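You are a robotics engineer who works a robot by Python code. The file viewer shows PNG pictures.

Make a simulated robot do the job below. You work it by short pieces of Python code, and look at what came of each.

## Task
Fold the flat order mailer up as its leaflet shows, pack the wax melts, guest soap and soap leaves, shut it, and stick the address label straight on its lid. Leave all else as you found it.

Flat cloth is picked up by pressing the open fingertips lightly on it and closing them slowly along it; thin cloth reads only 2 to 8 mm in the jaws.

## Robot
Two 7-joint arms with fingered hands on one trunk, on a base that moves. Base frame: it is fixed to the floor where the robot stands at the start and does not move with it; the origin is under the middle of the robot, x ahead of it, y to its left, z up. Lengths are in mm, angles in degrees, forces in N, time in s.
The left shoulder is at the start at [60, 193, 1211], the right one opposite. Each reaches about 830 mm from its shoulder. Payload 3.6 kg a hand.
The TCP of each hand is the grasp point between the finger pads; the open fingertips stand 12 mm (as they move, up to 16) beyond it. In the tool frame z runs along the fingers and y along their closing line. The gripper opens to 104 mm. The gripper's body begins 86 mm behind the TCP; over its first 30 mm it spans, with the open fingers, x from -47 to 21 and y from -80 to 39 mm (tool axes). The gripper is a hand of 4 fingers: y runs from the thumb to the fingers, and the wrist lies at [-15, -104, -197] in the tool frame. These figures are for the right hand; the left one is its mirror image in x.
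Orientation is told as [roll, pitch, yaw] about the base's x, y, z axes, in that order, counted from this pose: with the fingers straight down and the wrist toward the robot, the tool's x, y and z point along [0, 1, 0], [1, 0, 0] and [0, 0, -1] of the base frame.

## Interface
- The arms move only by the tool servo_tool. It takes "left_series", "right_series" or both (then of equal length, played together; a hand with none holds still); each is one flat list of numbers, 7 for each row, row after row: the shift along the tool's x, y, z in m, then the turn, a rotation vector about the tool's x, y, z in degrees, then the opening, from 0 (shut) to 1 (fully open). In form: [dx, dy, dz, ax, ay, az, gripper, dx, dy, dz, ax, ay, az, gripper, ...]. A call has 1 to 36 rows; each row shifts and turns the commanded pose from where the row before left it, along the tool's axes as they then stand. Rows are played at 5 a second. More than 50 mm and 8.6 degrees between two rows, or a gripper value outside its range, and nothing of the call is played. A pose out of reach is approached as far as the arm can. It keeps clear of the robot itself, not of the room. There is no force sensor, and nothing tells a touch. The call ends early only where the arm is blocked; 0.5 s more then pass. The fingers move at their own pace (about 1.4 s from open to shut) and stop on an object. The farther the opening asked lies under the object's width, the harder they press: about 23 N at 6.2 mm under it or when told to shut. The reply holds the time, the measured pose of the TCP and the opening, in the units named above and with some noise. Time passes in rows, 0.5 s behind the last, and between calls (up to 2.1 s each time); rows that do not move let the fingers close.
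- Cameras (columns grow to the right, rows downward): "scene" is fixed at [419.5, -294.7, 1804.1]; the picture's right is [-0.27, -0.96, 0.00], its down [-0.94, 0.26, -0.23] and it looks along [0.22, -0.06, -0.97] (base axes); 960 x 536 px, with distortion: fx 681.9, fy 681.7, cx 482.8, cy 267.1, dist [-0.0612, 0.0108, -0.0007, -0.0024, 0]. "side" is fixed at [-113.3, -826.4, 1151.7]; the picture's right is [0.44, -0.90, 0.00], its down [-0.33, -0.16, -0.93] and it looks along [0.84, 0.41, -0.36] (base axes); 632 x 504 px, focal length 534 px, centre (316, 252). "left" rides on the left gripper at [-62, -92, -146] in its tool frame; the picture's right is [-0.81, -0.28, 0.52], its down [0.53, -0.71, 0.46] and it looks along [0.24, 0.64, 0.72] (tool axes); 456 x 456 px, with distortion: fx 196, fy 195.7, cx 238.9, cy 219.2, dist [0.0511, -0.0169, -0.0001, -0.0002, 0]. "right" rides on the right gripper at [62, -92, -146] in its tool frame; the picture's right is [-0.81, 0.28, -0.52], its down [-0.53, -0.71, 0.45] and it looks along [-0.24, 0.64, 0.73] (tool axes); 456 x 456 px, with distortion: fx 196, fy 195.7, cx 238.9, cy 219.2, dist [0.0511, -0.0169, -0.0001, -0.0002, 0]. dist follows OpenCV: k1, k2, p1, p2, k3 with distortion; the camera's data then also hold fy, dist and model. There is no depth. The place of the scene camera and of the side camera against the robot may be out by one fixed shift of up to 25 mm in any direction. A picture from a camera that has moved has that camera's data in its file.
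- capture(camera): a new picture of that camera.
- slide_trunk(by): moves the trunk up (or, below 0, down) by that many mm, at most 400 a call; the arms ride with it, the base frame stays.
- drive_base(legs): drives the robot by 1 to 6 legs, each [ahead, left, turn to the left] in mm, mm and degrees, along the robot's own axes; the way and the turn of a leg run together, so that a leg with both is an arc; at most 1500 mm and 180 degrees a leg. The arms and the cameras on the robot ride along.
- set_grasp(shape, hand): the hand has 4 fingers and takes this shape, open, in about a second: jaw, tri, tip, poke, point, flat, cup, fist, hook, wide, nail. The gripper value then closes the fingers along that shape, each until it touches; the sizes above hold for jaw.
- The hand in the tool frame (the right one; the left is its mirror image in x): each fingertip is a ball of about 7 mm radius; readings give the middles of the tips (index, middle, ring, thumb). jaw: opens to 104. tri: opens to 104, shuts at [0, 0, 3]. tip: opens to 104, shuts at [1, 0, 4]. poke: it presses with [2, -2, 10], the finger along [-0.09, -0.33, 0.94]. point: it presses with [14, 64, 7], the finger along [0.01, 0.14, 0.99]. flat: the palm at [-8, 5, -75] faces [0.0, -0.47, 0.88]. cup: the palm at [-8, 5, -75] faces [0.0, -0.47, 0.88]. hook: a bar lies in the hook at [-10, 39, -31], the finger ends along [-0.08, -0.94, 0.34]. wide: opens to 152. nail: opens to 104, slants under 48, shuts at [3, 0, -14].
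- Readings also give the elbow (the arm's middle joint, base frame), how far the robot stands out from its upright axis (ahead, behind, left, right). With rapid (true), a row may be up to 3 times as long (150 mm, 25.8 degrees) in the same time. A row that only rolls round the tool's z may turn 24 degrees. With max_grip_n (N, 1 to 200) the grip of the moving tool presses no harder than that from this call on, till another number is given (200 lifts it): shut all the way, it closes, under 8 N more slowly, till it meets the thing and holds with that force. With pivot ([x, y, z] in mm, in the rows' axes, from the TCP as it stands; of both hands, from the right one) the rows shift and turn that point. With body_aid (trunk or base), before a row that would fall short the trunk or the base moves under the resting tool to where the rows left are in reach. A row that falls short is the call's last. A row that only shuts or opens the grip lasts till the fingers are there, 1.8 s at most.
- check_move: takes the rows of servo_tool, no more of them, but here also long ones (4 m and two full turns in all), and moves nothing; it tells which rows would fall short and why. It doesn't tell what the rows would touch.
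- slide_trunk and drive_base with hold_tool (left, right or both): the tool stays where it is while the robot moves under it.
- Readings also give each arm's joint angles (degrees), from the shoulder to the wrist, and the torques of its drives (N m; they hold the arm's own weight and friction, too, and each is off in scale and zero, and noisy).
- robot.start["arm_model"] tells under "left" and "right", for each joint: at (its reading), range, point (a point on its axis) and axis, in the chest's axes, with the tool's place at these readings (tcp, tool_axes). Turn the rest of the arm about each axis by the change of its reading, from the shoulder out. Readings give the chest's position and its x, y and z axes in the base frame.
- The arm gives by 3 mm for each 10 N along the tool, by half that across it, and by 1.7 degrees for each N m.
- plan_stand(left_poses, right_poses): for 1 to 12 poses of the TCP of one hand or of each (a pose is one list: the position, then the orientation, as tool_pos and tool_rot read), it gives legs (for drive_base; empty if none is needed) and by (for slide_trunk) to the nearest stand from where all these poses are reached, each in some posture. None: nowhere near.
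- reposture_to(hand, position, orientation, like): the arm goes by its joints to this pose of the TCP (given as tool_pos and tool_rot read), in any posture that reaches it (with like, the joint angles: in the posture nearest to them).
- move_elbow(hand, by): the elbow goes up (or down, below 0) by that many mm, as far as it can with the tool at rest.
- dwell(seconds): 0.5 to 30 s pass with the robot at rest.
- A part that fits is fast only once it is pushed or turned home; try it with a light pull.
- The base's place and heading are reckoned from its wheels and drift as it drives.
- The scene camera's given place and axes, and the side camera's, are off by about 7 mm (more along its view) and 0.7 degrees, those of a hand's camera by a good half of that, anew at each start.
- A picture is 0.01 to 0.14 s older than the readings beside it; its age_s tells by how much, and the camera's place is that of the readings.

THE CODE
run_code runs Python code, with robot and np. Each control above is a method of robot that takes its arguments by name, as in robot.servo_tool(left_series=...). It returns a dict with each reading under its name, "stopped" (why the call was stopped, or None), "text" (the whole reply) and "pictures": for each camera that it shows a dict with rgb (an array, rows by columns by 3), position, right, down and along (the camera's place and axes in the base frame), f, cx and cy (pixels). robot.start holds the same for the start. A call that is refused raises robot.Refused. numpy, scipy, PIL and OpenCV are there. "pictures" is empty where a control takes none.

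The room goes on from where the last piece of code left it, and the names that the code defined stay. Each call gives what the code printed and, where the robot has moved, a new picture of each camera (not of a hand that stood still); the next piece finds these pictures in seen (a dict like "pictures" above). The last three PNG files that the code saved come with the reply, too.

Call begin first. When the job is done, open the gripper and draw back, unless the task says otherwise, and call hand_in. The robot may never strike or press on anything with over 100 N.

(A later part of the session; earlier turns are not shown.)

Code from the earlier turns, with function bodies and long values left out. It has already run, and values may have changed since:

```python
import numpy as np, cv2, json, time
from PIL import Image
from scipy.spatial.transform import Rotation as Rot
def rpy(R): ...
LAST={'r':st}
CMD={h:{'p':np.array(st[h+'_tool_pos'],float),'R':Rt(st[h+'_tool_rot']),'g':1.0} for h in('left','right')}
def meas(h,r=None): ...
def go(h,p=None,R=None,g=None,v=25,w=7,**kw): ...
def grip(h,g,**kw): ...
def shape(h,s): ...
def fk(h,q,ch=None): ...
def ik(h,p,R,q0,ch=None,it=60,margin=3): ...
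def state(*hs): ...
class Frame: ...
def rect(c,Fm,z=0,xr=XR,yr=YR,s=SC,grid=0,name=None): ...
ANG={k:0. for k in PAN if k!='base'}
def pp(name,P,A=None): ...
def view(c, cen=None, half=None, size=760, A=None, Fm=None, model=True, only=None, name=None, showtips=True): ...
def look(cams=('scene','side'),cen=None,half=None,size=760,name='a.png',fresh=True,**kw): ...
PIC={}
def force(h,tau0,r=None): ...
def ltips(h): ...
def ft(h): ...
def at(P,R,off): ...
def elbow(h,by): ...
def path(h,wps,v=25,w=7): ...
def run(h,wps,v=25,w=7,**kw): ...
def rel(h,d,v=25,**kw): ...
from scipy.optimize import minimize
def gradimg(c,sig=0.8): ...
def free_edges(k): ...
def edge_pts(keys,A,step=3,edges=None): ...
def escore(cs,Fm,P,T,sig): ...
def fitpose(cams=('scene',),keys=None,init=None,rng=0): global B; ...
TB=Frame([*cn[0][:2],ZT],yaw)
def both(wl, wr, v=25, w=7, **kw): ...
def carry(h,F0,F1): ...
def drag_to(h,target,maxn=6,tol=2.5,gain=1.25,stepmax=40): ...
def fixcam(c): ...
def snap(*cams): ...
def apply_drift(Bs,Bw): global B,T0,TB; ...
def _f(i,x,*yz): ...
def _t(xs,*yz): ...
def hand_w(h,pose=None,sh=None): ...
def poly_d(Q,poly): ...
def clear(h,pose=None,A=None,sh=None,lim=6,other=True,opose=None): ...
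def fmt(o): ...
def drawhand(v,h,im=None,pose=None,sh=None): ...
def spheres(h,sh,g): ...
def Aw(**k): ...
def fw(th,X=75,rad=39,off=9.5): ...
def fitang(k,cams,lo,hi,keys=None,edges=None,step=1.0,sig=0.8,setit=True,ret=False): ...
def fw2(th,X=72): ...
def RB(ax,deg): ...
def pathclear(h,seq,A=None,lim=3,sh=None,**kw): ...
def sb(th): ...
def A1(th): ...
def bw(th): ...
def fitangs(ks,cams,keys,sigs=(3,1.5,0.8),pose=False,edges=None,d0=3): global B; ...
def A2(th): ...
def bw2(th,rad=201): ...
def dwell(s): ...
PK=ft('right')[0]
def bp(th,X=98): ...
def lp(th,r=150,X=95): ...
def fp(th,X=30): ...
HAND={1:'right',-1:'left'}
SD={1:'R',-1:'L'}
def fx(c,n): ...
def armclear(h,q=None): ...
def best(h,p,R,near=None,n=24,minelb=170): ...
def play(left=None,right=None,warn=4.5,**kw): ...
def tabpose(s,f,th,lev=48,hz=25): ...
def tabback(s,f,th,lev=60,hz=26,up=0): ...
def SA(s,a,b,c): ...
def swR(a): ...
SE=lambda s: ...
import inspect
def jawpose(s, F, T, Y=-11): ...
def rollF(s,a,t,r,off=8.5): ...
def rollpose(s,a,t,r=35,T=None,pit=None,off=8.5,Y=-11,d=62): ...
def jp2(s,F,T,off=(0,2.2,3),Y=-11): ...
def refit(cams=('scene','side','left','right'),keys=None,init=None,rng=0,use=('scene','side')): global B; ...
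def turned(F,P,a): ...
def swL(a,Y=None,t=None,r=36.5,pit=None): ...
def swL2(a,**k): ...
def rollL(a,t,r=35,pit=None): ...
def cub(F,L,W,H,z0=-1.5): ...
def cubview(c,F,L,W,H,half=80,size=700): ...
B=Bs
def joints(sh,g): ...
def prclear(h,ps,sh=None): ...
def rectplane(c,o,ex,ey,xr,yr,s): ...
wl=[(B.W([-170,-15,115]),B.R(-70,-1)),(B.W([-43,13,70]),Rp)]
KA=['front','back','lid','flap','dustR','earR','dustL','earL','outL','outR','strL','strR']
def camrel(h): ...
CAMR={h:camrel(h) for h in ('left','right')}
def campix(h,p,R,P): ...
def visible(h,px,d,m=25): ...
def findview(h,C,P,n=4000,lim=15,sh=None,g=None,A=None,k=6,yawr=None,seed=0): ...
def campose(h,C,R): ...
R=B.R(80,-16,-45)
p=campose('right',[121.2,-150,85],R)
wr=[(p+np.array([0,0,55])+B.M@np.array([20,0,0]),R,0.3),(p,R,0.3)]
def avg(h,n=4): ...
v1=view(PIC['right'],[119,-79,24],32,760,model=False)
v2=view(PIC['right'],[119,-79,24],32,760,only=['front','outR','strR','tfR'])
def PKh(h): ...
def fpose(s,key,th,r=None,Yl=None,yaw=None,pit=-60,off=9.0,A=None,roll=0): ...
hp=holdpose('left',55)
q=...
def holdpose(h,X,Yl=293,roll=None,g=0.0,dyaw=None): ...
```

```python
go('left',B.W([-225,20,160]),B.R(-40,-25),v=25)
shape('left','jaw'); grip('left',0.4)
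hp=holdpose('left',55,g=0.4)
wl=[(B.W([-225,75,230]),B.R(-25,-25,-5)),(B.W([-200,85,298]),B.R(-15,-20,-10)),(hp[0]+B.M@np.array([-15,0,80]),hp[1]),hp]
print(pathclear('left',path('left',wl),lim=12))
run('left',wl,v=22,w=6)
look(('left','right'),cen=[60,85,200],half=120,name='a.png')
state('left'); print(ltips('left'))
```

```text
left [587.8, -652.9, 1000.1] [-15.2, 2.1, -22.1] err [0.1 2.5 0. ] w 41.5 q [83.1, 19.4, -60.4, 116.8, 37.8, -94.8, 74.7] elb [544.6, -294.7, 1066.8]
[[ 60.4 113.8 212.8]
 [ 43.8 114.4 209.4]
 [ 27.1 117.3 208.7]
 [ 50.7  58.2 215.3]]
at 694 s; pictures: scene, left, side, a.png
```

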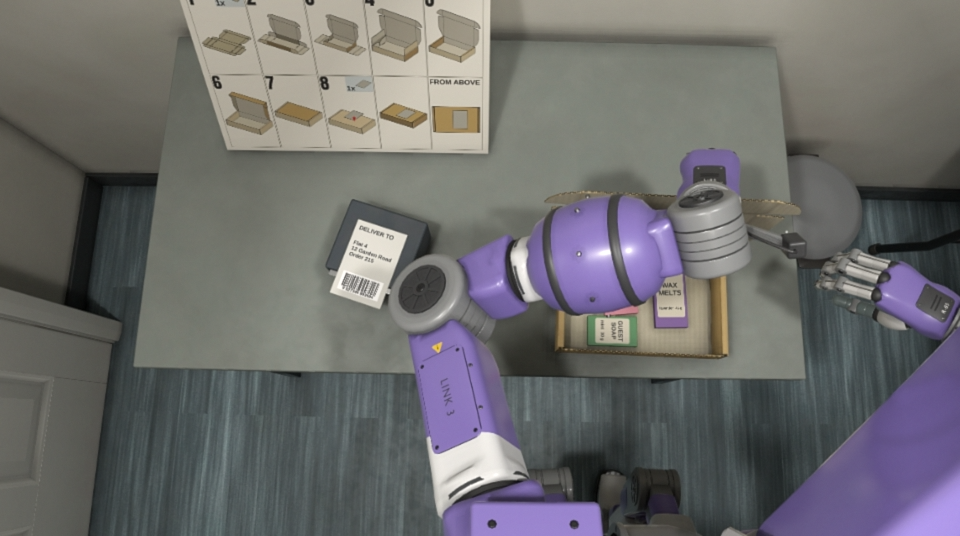

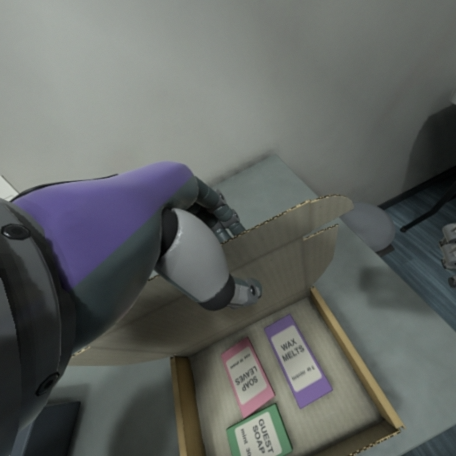

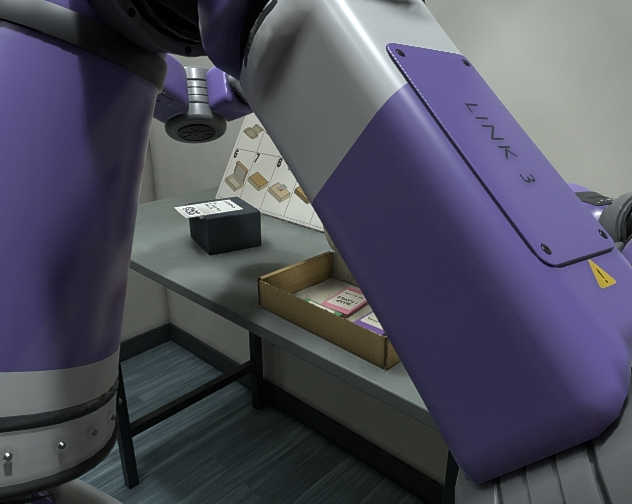

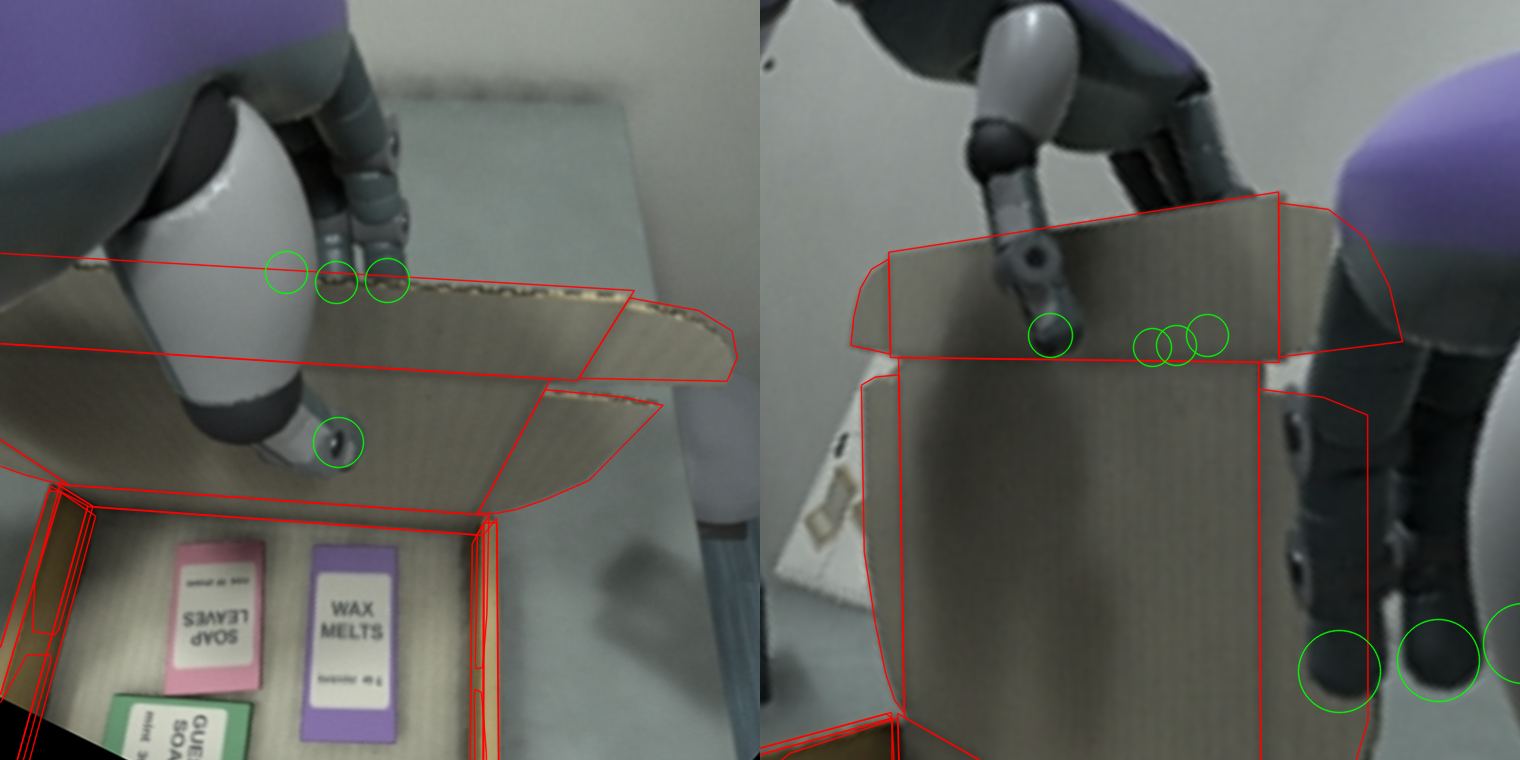

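```python
hp=holdpose('left',55,Yl=279,g=0.4)
print(fmt(clear('left',(hp[0],hp[1],0.02),lim=10)))
go('left',hp[0],hp[1],v=7)
grip('left',0.12); grip('left',0.0,max_grip_n=200); dwell(0.6)
print(ltips('left'))
t0=np.array(LAST['r']['left_joint torques'])
rel('left',[0,0,-3.5],v=2)
print(force('left',t0)@B.M)
PIC.update(snap('scene','side','left','right'))
B=fitpose(('scene','left','right'),keys=['front','back','outL','outR','strL','strR'])
fitangs(['back','lid'],('scene','left','right'),['back','lid','flap','dustR','earR','dustL','earL'],sigs=(1.5,0.8),d0=1)
look(('left','right'),cen=[60,50,150],half=150,name='a.png',fresh=False)
state('left')
```

```text
lid/index.tip:-3.5, lid/middle.tip:-2.3, lid/thumb.tip:-1.6, lid/index.2:-1.4, flap/index.2:-1.4, lid/ring.tip:-1.1, lid/thumb.2:-1.0, flap/thumb.2:-1.0
[[ 59.5  88.5 202. ]
 [ 42.2  88.5 196.2]
 [ 26.2  88.8 197.1]
 [ 53.2  78.3 202.7]]
[ 0.4 -1.2 -3.2]
pose shift [25.9 -2.8] turn 2.95 score 0.84 Frame([510.8, -600.1, 783.1],-15.41) in T0 [-14.7 -60.7   0. ]
{'back': 73.8, 'lid': 16.1} score 0.44 
left [587.6, -653.6, 985.0] [-15.3, 1.8, -22.2] err [0.5 1.6 2.4] w 0.3 q [81.3, 20.0, -61.4, 116.6, 35.9, -93.0, 74.6] elb [541.2, -291.6, 1055.1]
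at 700 s; pictures: scene, left, side, a.png
```

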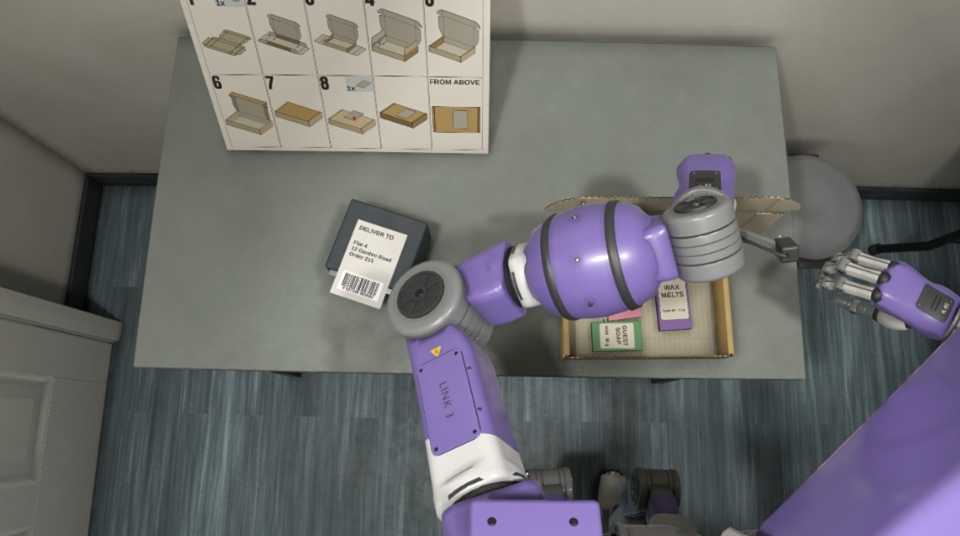

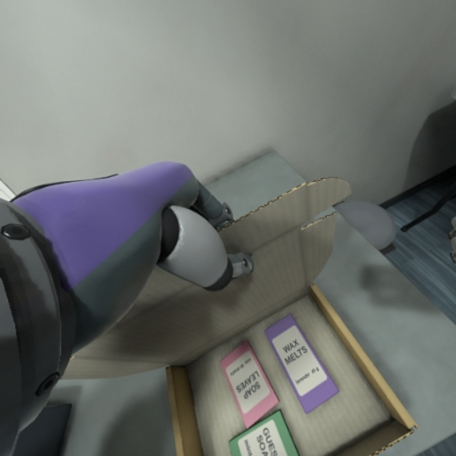

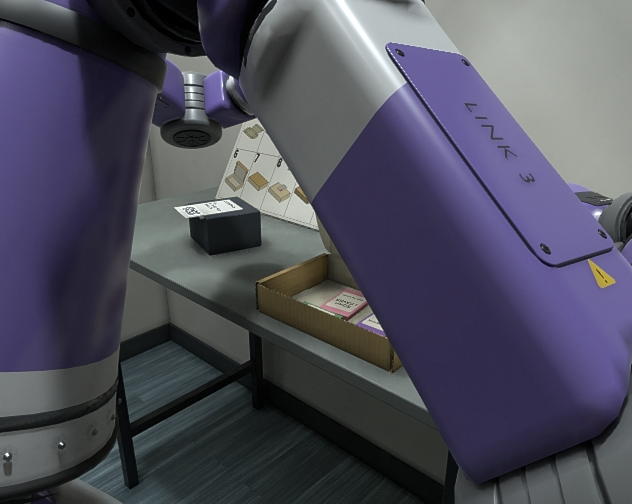

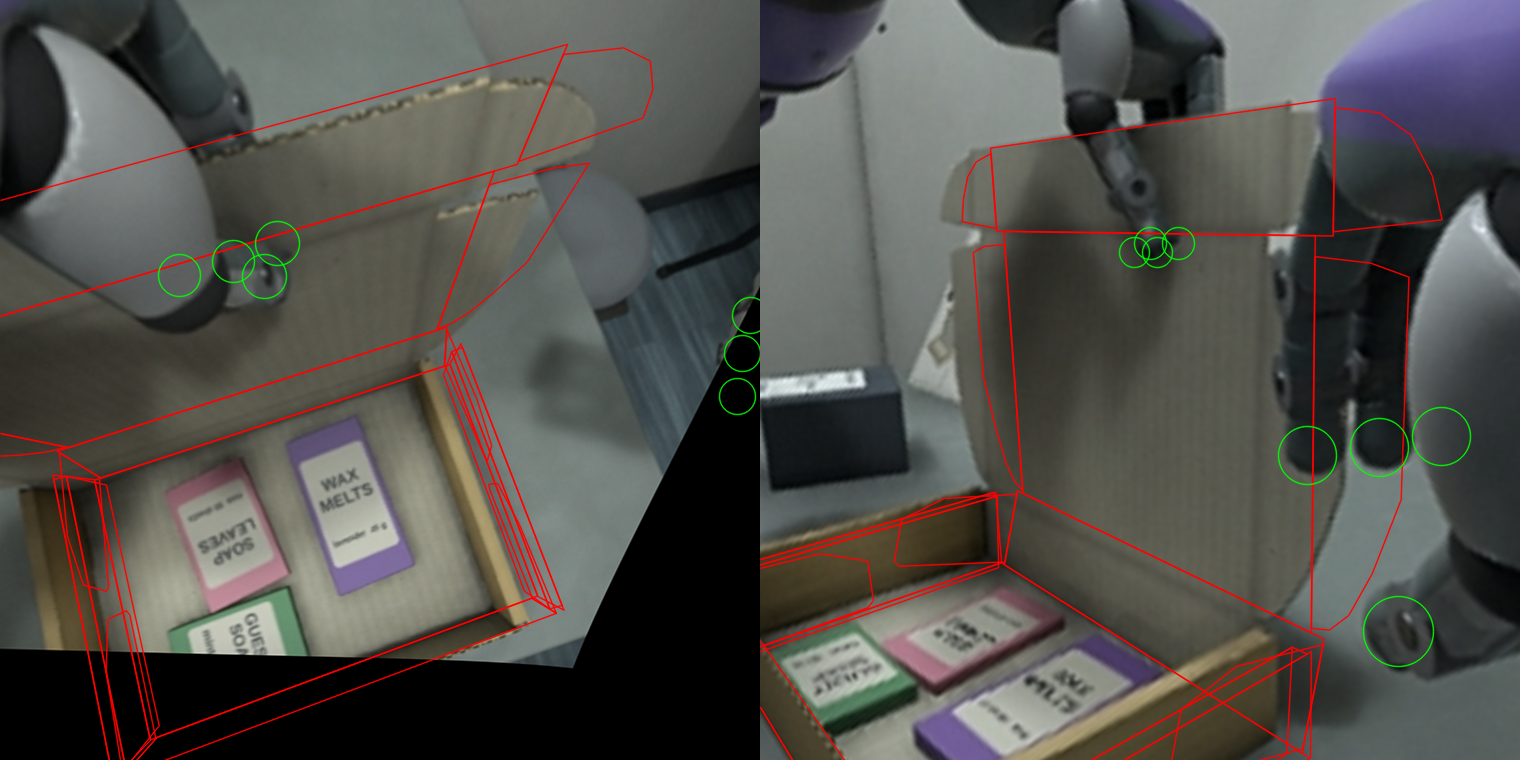

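```python
B=Frame([521.6,-576.3,783.1],-18.37); ANG.update(back=88.25,lid=-0.5)
```

```text
at 700 s; pictures: none, as the robot has not moved
```

```python
def gridfit(cams,keys,F0=None,dx=9,dy=9,da=4,ang=None,step=3,edges=None,prior=0.0):
    global B
    F0=F0 or B; cs=[PIC[n] for n in cams]; best_=None
    mk=lambda x:Frame(F0.W([x[0],x[1],0]),F0.yaw+x[2])
    k,vals=ang if ang else (None,[0])
    for v in vals:
        A=Aw(**{k:v}) if k else ANG; P,T=edge_pts(keys,A,step=8,edges=edges)
        for a in np.arange(-dx,dx+.1,step):
            for b in np.arange(-dy,dy+.1,step):
                for c in np.arange(-da,da+.1,1.0):
                    s=escore(cs,mk((a,b,c)),P,T,2)
                    if best_ is None or s>best_[0]: best_=(s,np.array([a,b,c,v],float))
    x=best_[1]
    def f(x,sig):
        P,T=edge_pts(keys,Aw(**{k:x[3]}) if k else ANG,edges=edges); return -escore(cs,mk(x),P,T,sig)
    for sig in (1.5,0.8):
        o=minimize(f,x,args=(sig,),method='Nelder-Mead',options=dict(initial_simplex=np.vstack([x,x+np.diag([1,1,.3,.3])*sig]),xatol=.05,fatol=1e-4,maxfev=250)); x=o.x
    B=mk(x)
    if k: ANG[k]=round(float(x[3]),2)
    print('shift',x[:2].round(1),'turn %.2f'%x[2],(k,round(x[3],1)) if k else '','score %.2f'%-o.fun,B,'TB',TB.L(B.O)[:2],'%.1f'%(B.yaw-TB.yaw))
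import time;t=time.time()
gridfit(('scene','left','right','side'),KA,ang=('back',[87.5,89,90.5]),dx=6,dy=6,da=3,F0=turned(B,B.W([55,85,0]),2))
print(time.time()-t)
look(('left','right'),cen=[60,50,150],half=150,name='a.png',fresh=False)
look(('scene','side'),cen=[0,0,60],half=200,name='b.png',fresh=False)
```

```text
shift [-0.1 -2.7] turn 0.51 ('back', np.float64(87.4)) score 0.77 Frame([516.4, -577.7, 783.1],-15.86) TB [-252.8  105.1] 1.0
2.9114668369293213
at 700 s; pictures: a.png, b.png
```

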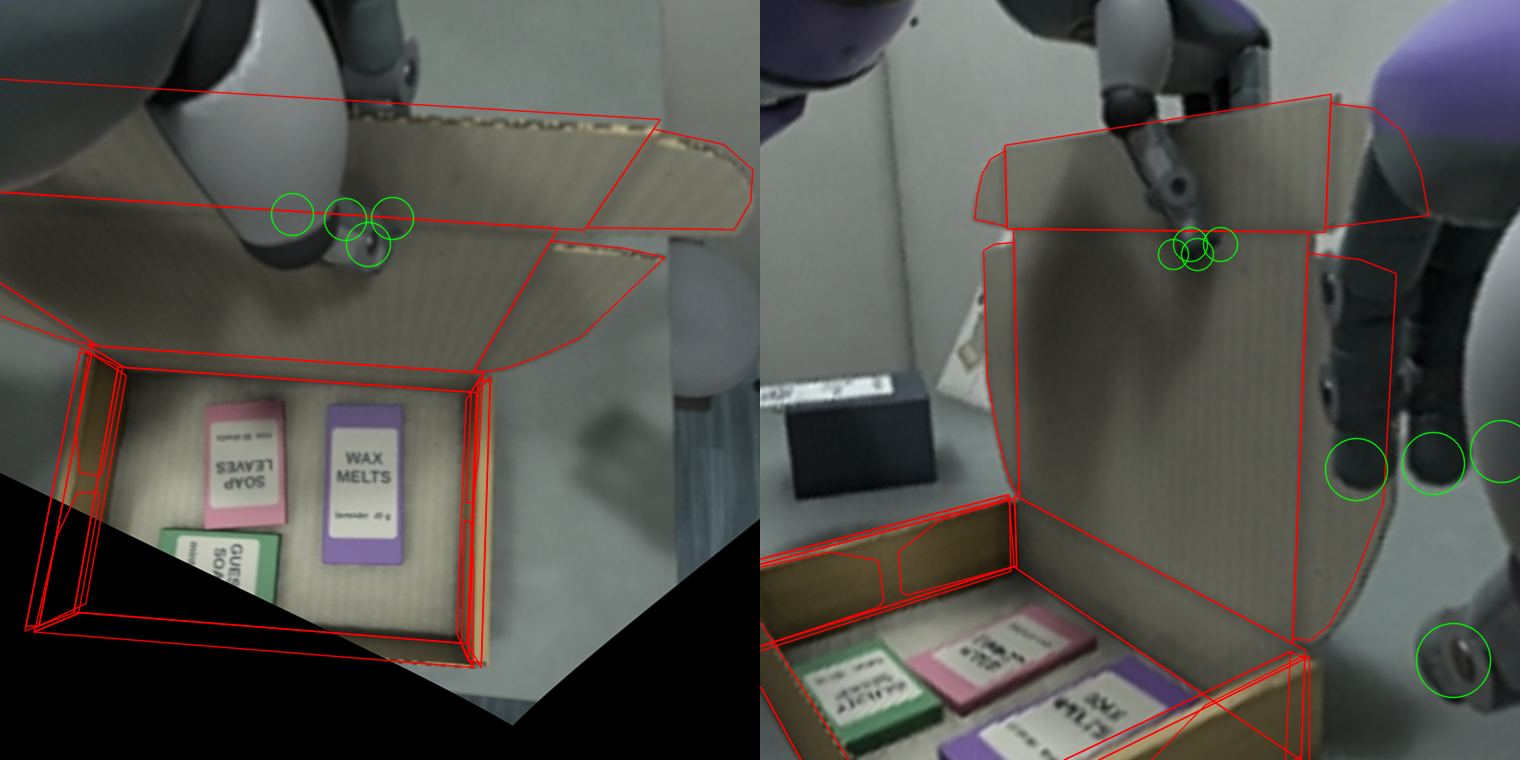

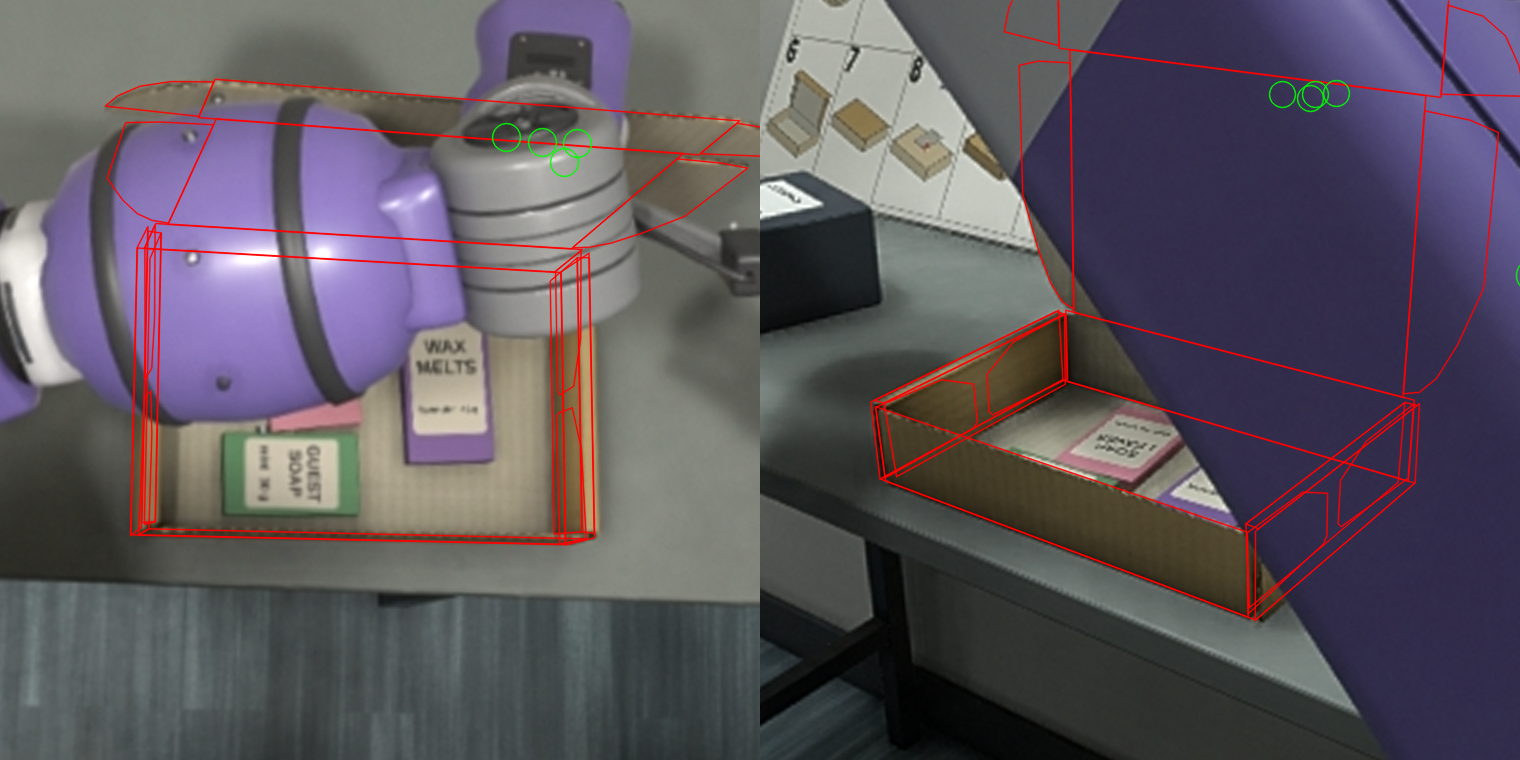

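```python
B=Frame(B.W([1.5,0,0]),B.yaw)
rel('left',[0,0,-2.5],v=2); print(force('left',t0)@B.M)
shape('right','poke')
def dpose(s,th,**k):
    return fpose(s,'dust',th,Yl=222,yaw=np.interp(th,[0,60,100,140],[92,85,68,50]),**k)
for th in (0,30,60,90,115,140):
    ps,A=dpose(1,th); print(th,fmt(clear('right',ps,A,'poke',lim=7)))
p0,R0,_=dpose(1,0)[0]
wr=[(p0+B.M@np.array([45,0,5]),R0),(p0+B.M@np.array([30,16,0]),R0),(p0+B.M@np.array([0,10,0]),R0)]
print(pathclear('right',path('right',wr),lim=8))
run('right',wr,v=20,w=6)
print(ltips('right'))
run('right',[dpose(1,th)[0] for th in (0,15,30,45,60)],v=5,w=3)
ANG['dustR']=55
PIC.update(snap('scene','side','left','right'))
look(('left','right'),cen=[110,70,150],half=110,name='a.png',fresh=False)
state()
```

```text
[left off by [-2.1 -0.2  4.5] mm, 0.7 deg; joint 6 margin 22]
[ 0.  -0.4 -8.1]
0 dustR/index.2:-1.4, dustR/index.1:-0.6, dustR/index.tip:0.3
30 dustR/index.tip:1.2, dustR/index.2:2.0, dustR/index.1:4.3
60 dustR/index.tip:1.9, dustR/index.2:4.2
90 dustR/index.tip:2.2, dustR/index.2:5.2
115 dustR/index.tip:2.2, dustR/index.2:5.7
140 dustR/index.tip:2.1, dustR/index.2:5.8

  [right off by [ 1.2  0.8 -1.7] mm, 94.1 deg; joint 6 margin 16]
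[[147.5 105.3 137.1]
 [166.4 152.2 148.4]
 [160.2 164.3 161.4]
 [171.2 143.1 136.5]]
Traceback (most recent call last):
  File "code125", line 13, in <module>
    run('right',[dpose(1,th)[0] for th in (0,15,30,45,60)],v=5,w=3)
    ~~~^^^^^^^^^^^^^^^^^^^^^^^^^^^^^^^^^^^^^^^^^^^^^^^^^^^^^^^^^^^^
  File "code18", line 21, in run
    def run(h,wps,v=25,w=7,**kw): return play(**{h:path(h,wps,v,w)},**kw)
                                         ~~~~^^^^^^^^^^^^^^^^^^^^^^^^^^^^
  File "code62", line 4, in play
    r=_play2(left,right,**kw)
  File "code18", line 12, in play
    if bad: raise Halt('not played: '+str(bad))
            ^^^^^^^^^^^^^^^^^^^^^^^^^^^^^^^^^^^
Halt: not played: ['right hand would fall short: row 6, 9, 10, 11, 12, 13, 14, 15, 16, 17, 18, 19, 20, 21, 22, 23, 24, 25, 26, 27, 28, 29 (row 6: joint 6 at its end (1 is at the shoulder); short by 1.0 mm and 6.0 degrees; no clear posture reaches the last pose from here; it does with the base 100.0 mm ahead and 0.0 to the left and the trunk moved by -300.0; with body_aid the robot looks for a place from which the rows are in reach)']
at 705 s; pictures: scene, right, side
```

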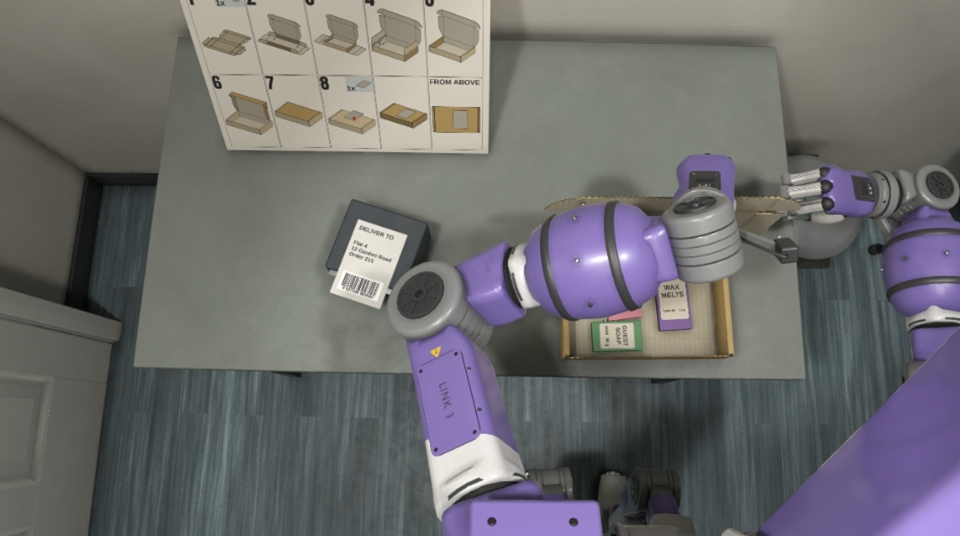

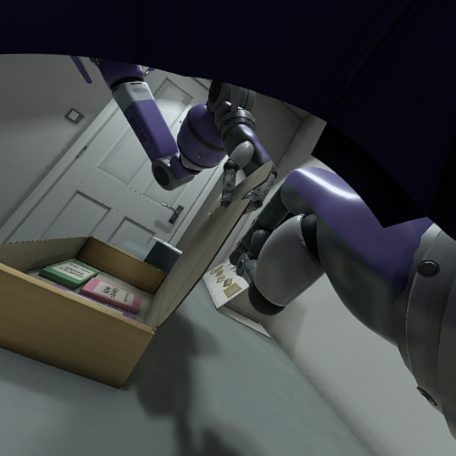

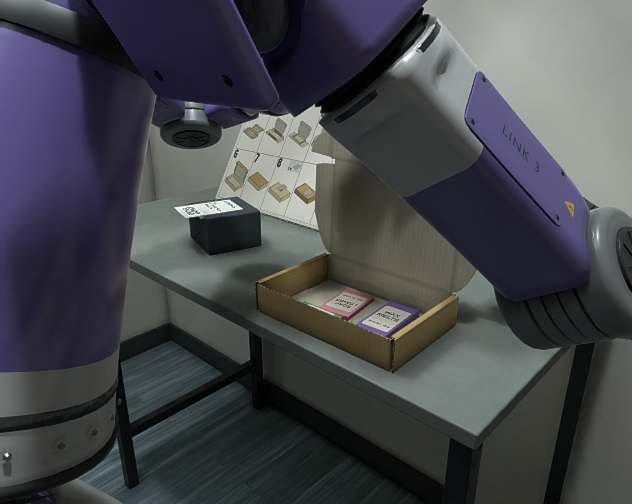

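```python
state('right'); print(rpy(CMD['right']['R']),rpy(R0),rpy(meas('right')[1]))
q=np.array(LAST['r']['right_joint angles']); pf,Rf,_,_=fk('right',q); print(B.L(pf),rpy(Rf))
print(ft('right'))
```

```text
right [579.1, -752.4, 922.6] [0.4, -60.1, 75.9] err [ 0.4 -1.3 -1.7] w 0.1 q [56.6, 28.3, -15.4, 52.7, -51.7, 99.0, 84.0] elb [284.8, -851.5, 991.1]
[0. 0. 0.] [0. 0. 0.] [  0.4 -60.1  75.9]
[149.  108.1 140.1] [0.2 0.1 0. ]
[[  1.7  -1.3   3.5]
 [ -9.   -3.4 -47.1]
 [-25.7  -6.3 -55.3]
 [  5.4  -2.2 -40.9]]
at 705 s; pictures: none, as the robot has not moved
```

```python
R0=np.array([[0,1,0],[1,0,0],[0,0,-1.]]).T
print(rpy(CMD['right']['R']),rpy(meas('right')[1]),np.degrees(Rot.from_matrix(meas('right')[1].T@CMD['right']['R']).magnitude()))
import types,dis
used=set()
def names(co):
    for i in dis.get_instructions(co):
        if i.opname=='LOAD_GLOBAL': used.add(i.argval)
    for c in co.co_consts:
        if isinstance(c,types.CodeType): names(c)
for k_,v_ in list(globals().items()):
    if isinstance(v_,types.FunctionType) and v_.__globals__ is globals(): names(v_.__code__)
    if isinstance(v_,type) and k_=='Frame':
        for m_ in vars(v_).values():
            if isinstance(m_,types.FunctionType): names(m_.__code__)
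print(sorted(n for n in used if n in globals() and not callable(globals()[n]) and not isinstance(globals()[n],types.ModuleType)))
print(ltips('right'))
```

```text
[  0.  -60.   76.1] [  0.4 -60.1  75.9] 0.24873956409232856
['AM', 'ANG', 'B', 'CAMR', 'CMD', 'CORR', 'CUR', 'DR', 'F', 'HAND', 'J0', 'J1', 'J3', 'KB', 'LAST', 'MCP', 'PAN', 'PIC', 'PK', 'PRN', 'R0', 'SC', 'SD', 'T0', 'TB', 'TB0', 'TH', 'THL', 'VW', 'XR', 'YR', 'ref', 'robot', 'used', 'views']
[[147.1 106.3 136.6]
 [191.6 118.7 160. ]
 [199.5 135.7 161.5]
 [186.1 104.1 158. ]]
at 705 s; pictures: none, as the robot has not moved
```

```python
run('right',[dpose(1,th)[0] for th in (0,15,30,45,60)],v=5,w=3)
ANG['dustR']=55
PIC.update(snap('scene','side','left','right'))
fitang('dustR',('left','right','side'),20,80)
look(('left','right'),cen=[110,70,150],half=110,name='a.png',fresh=False)
state()
```

```text
dustR = 54.0  by cam: [('left', 59.0, 0.26), ('right', 54.0, 0.27), ('side', 46.0, 0.11)]
left [586.6, -655.8, 985.5] [-15.6, 1.7, -22.4] err [-0.5 -0.6  5.4] w 0.3 q [81.1, 20.0, -61.4, 116.7, 35.7, -92.7, 74.5] elb [537.3, -289.3, 1056.5]
right [540.1, -733.7, 925.9] [-0.1, -59.6, 69.1] err [-0.3 -1.3 -0.1] w 0.1 q [38.8, 31.9, -7.4, 77.2, -50.6, 85.8, 89.2] elb [205.0, -848.9, 960.1]
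at 708 s; pictures: scene, right, side, a.png
```

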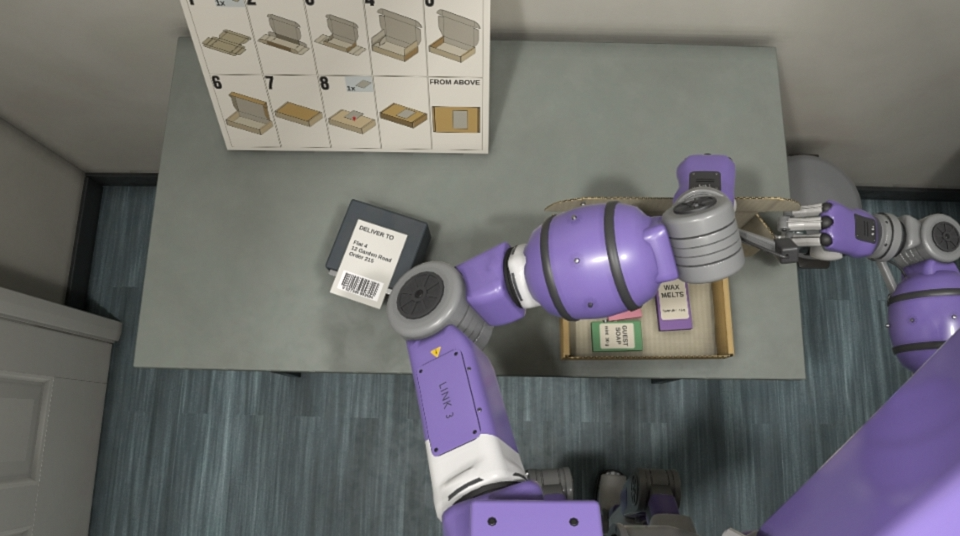

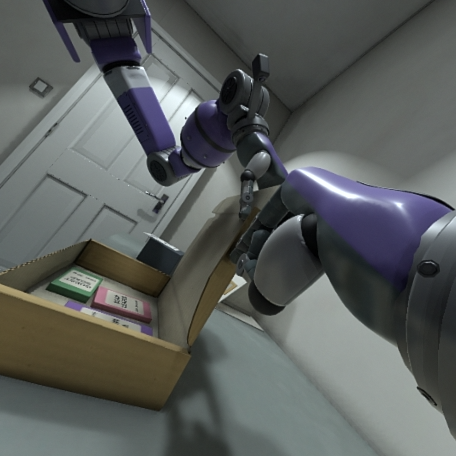

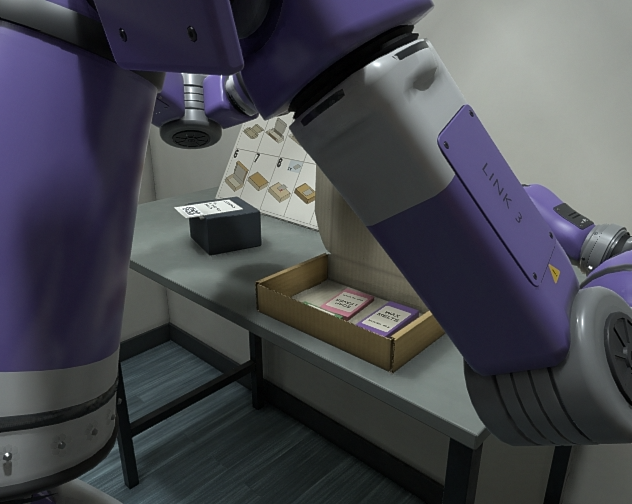

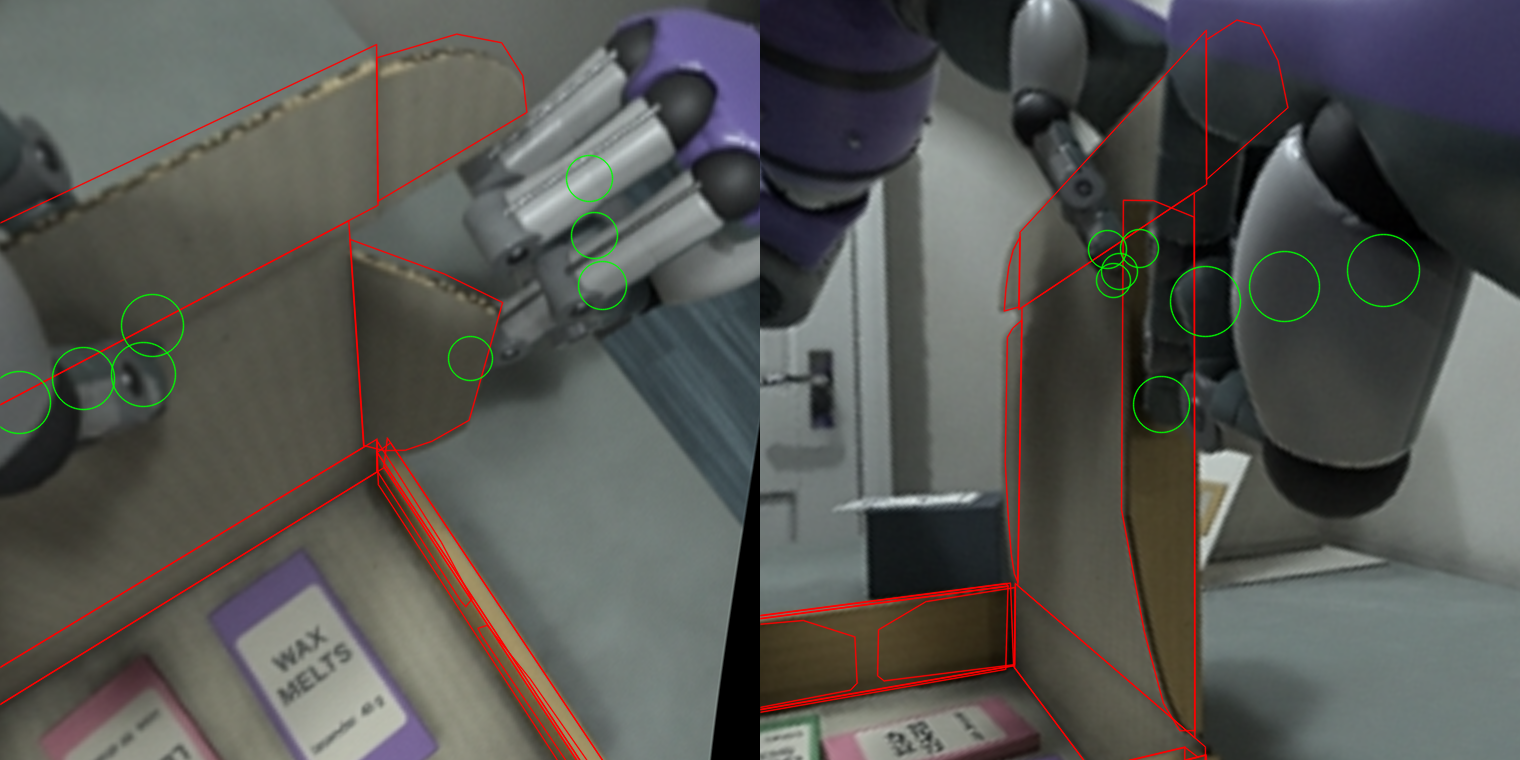

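```python
ANG['back']=88.0
run('right',[dpose(1,th,r=30)[0] for th in (75,90,105,120,132,142)],v=5,w=3)
PIC.update(snap('scene','left','right'))
fitang('dustR',('left','right'),100,155)
look(('left','right'),cen=[100,70,150],half=110,name='a.png',fresh=False)
state()
```

```text
dustR = 123.0  by cam: [('left', 128.0, 0.18), ('right', 122.0, 0.23)]
left [588.0, -654.3, 984.9] [-15.3, 1.7, -22.2] err [0.9 0.9 4.8] w 0.3 q [81.1, 20.0, -61.5, 116.6, 35.7, -92.7, 74.5] elb [537.3, -289.3, 1056.5]
right [542.7, -691.6, 925.2] [0.0, -60.0, 34.3] err [-1.1 -1.3 -0.8] w 0.1 q [10.2, 23.2, 1.3, 111.9, -64.0, 42.8, 92.3] elb [84.9, -774.8, 926.6]
at 711 s; pictures: scene, right, side, a.png
```

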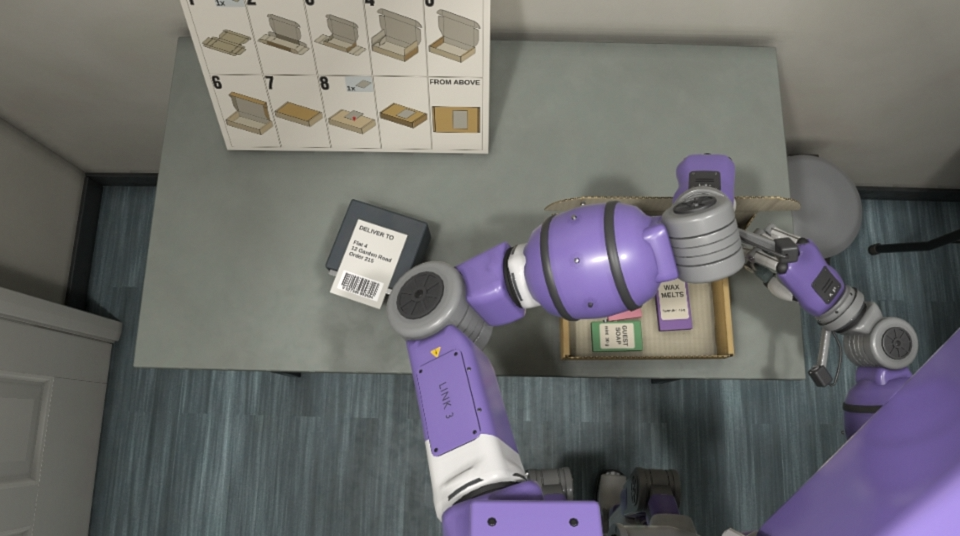

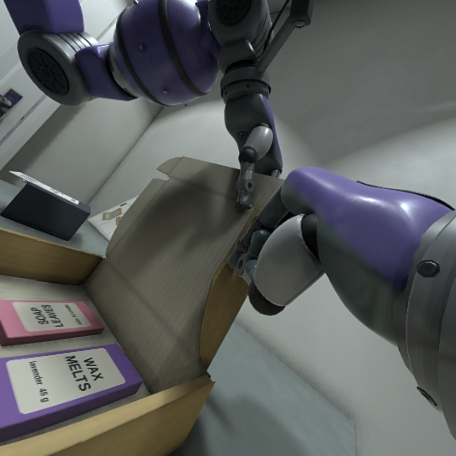

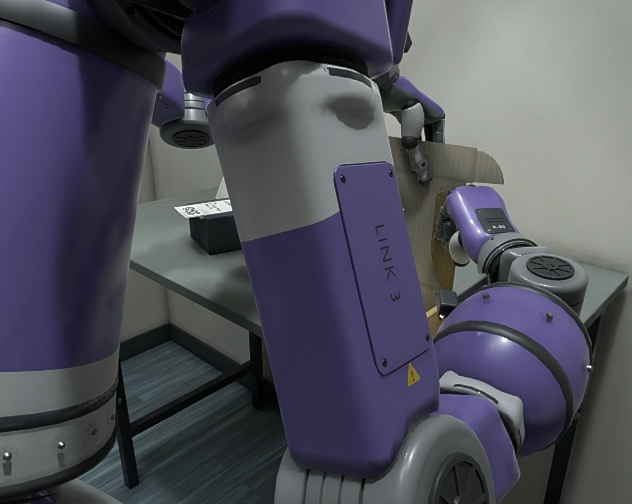

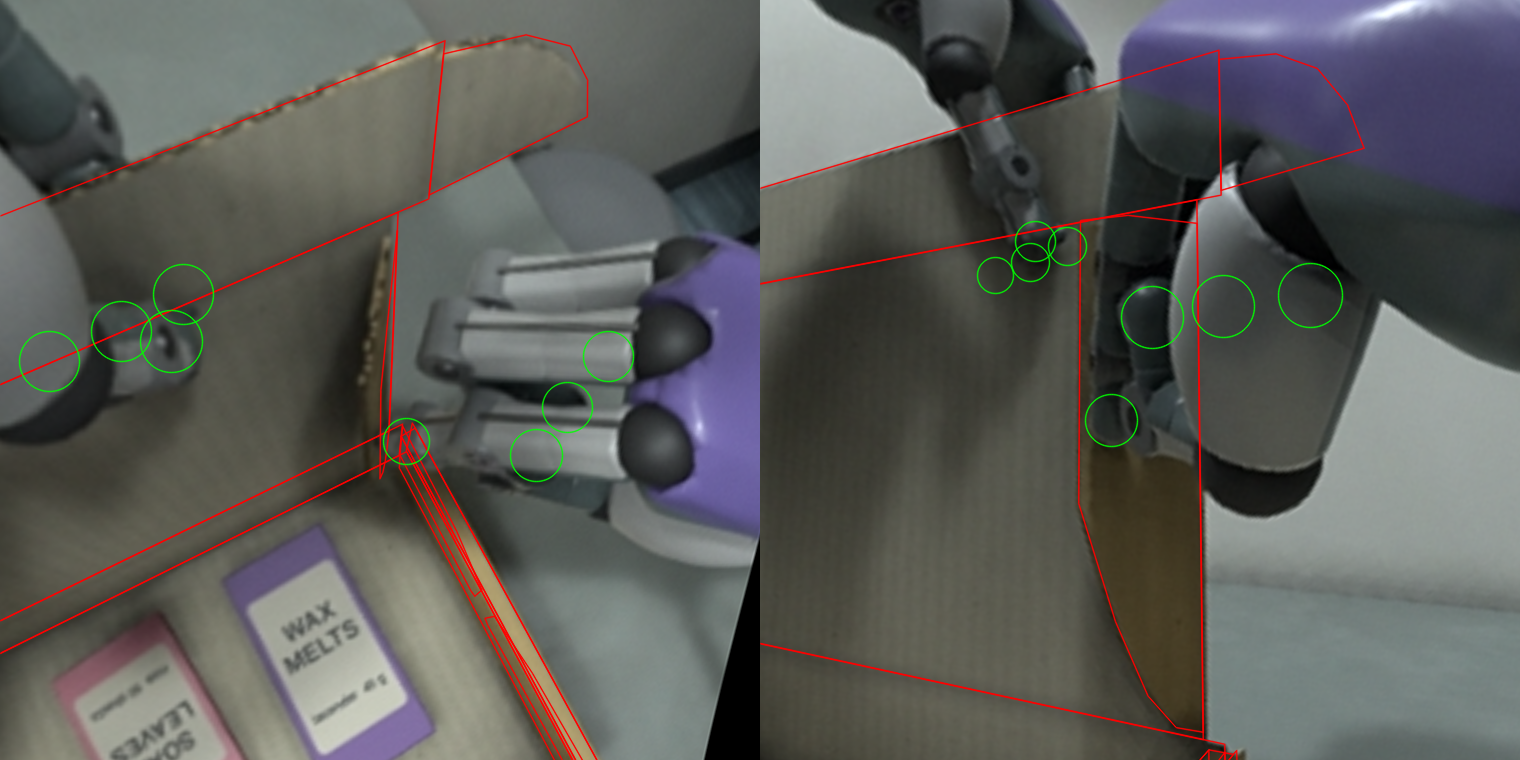

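```python
def dpose(s,th,**k):
    return fpose(s,'dust',th,Yl=222,yaw=np.interp(th,[0,60,100,140,160],[92,85,68,50,42]),**k)
run('right',[dpose(1,th,r=30)[0] for th in (149,156)],v=4,w=3)
PIC.update(snap('left','right')); c1=PIC['left']
fitang('dustR',('left','right'),100,160)
run('right',[dpose(1,th,r=30)[0] for th in (140,120,100,80)],v=8,w=4)
PIC.update(snap('scene','left','right'))
fitang('dustR',('left','right'),70,120)
Image.fromarray(np.hstack([rect(c,B,z=197,xr=(60,150),yr=(25,115),s=8,grid=10) for c in (c1,PIC['left'])])).save('a.png')
look(('left','right'),cen=[100,70,150],half=110,name='b.png',fresh=False)
```

```text
dustR = 138.0  by cam: [('left', 138.0, 0.16), ('right', 132.0, 0.2)]
dustR = 95.0  by cam: [('left', 95.0, 0.25), ('right', 84.0, 0.26)]
at 715 s; pictures: scene, right, side, a.png, b.png
```

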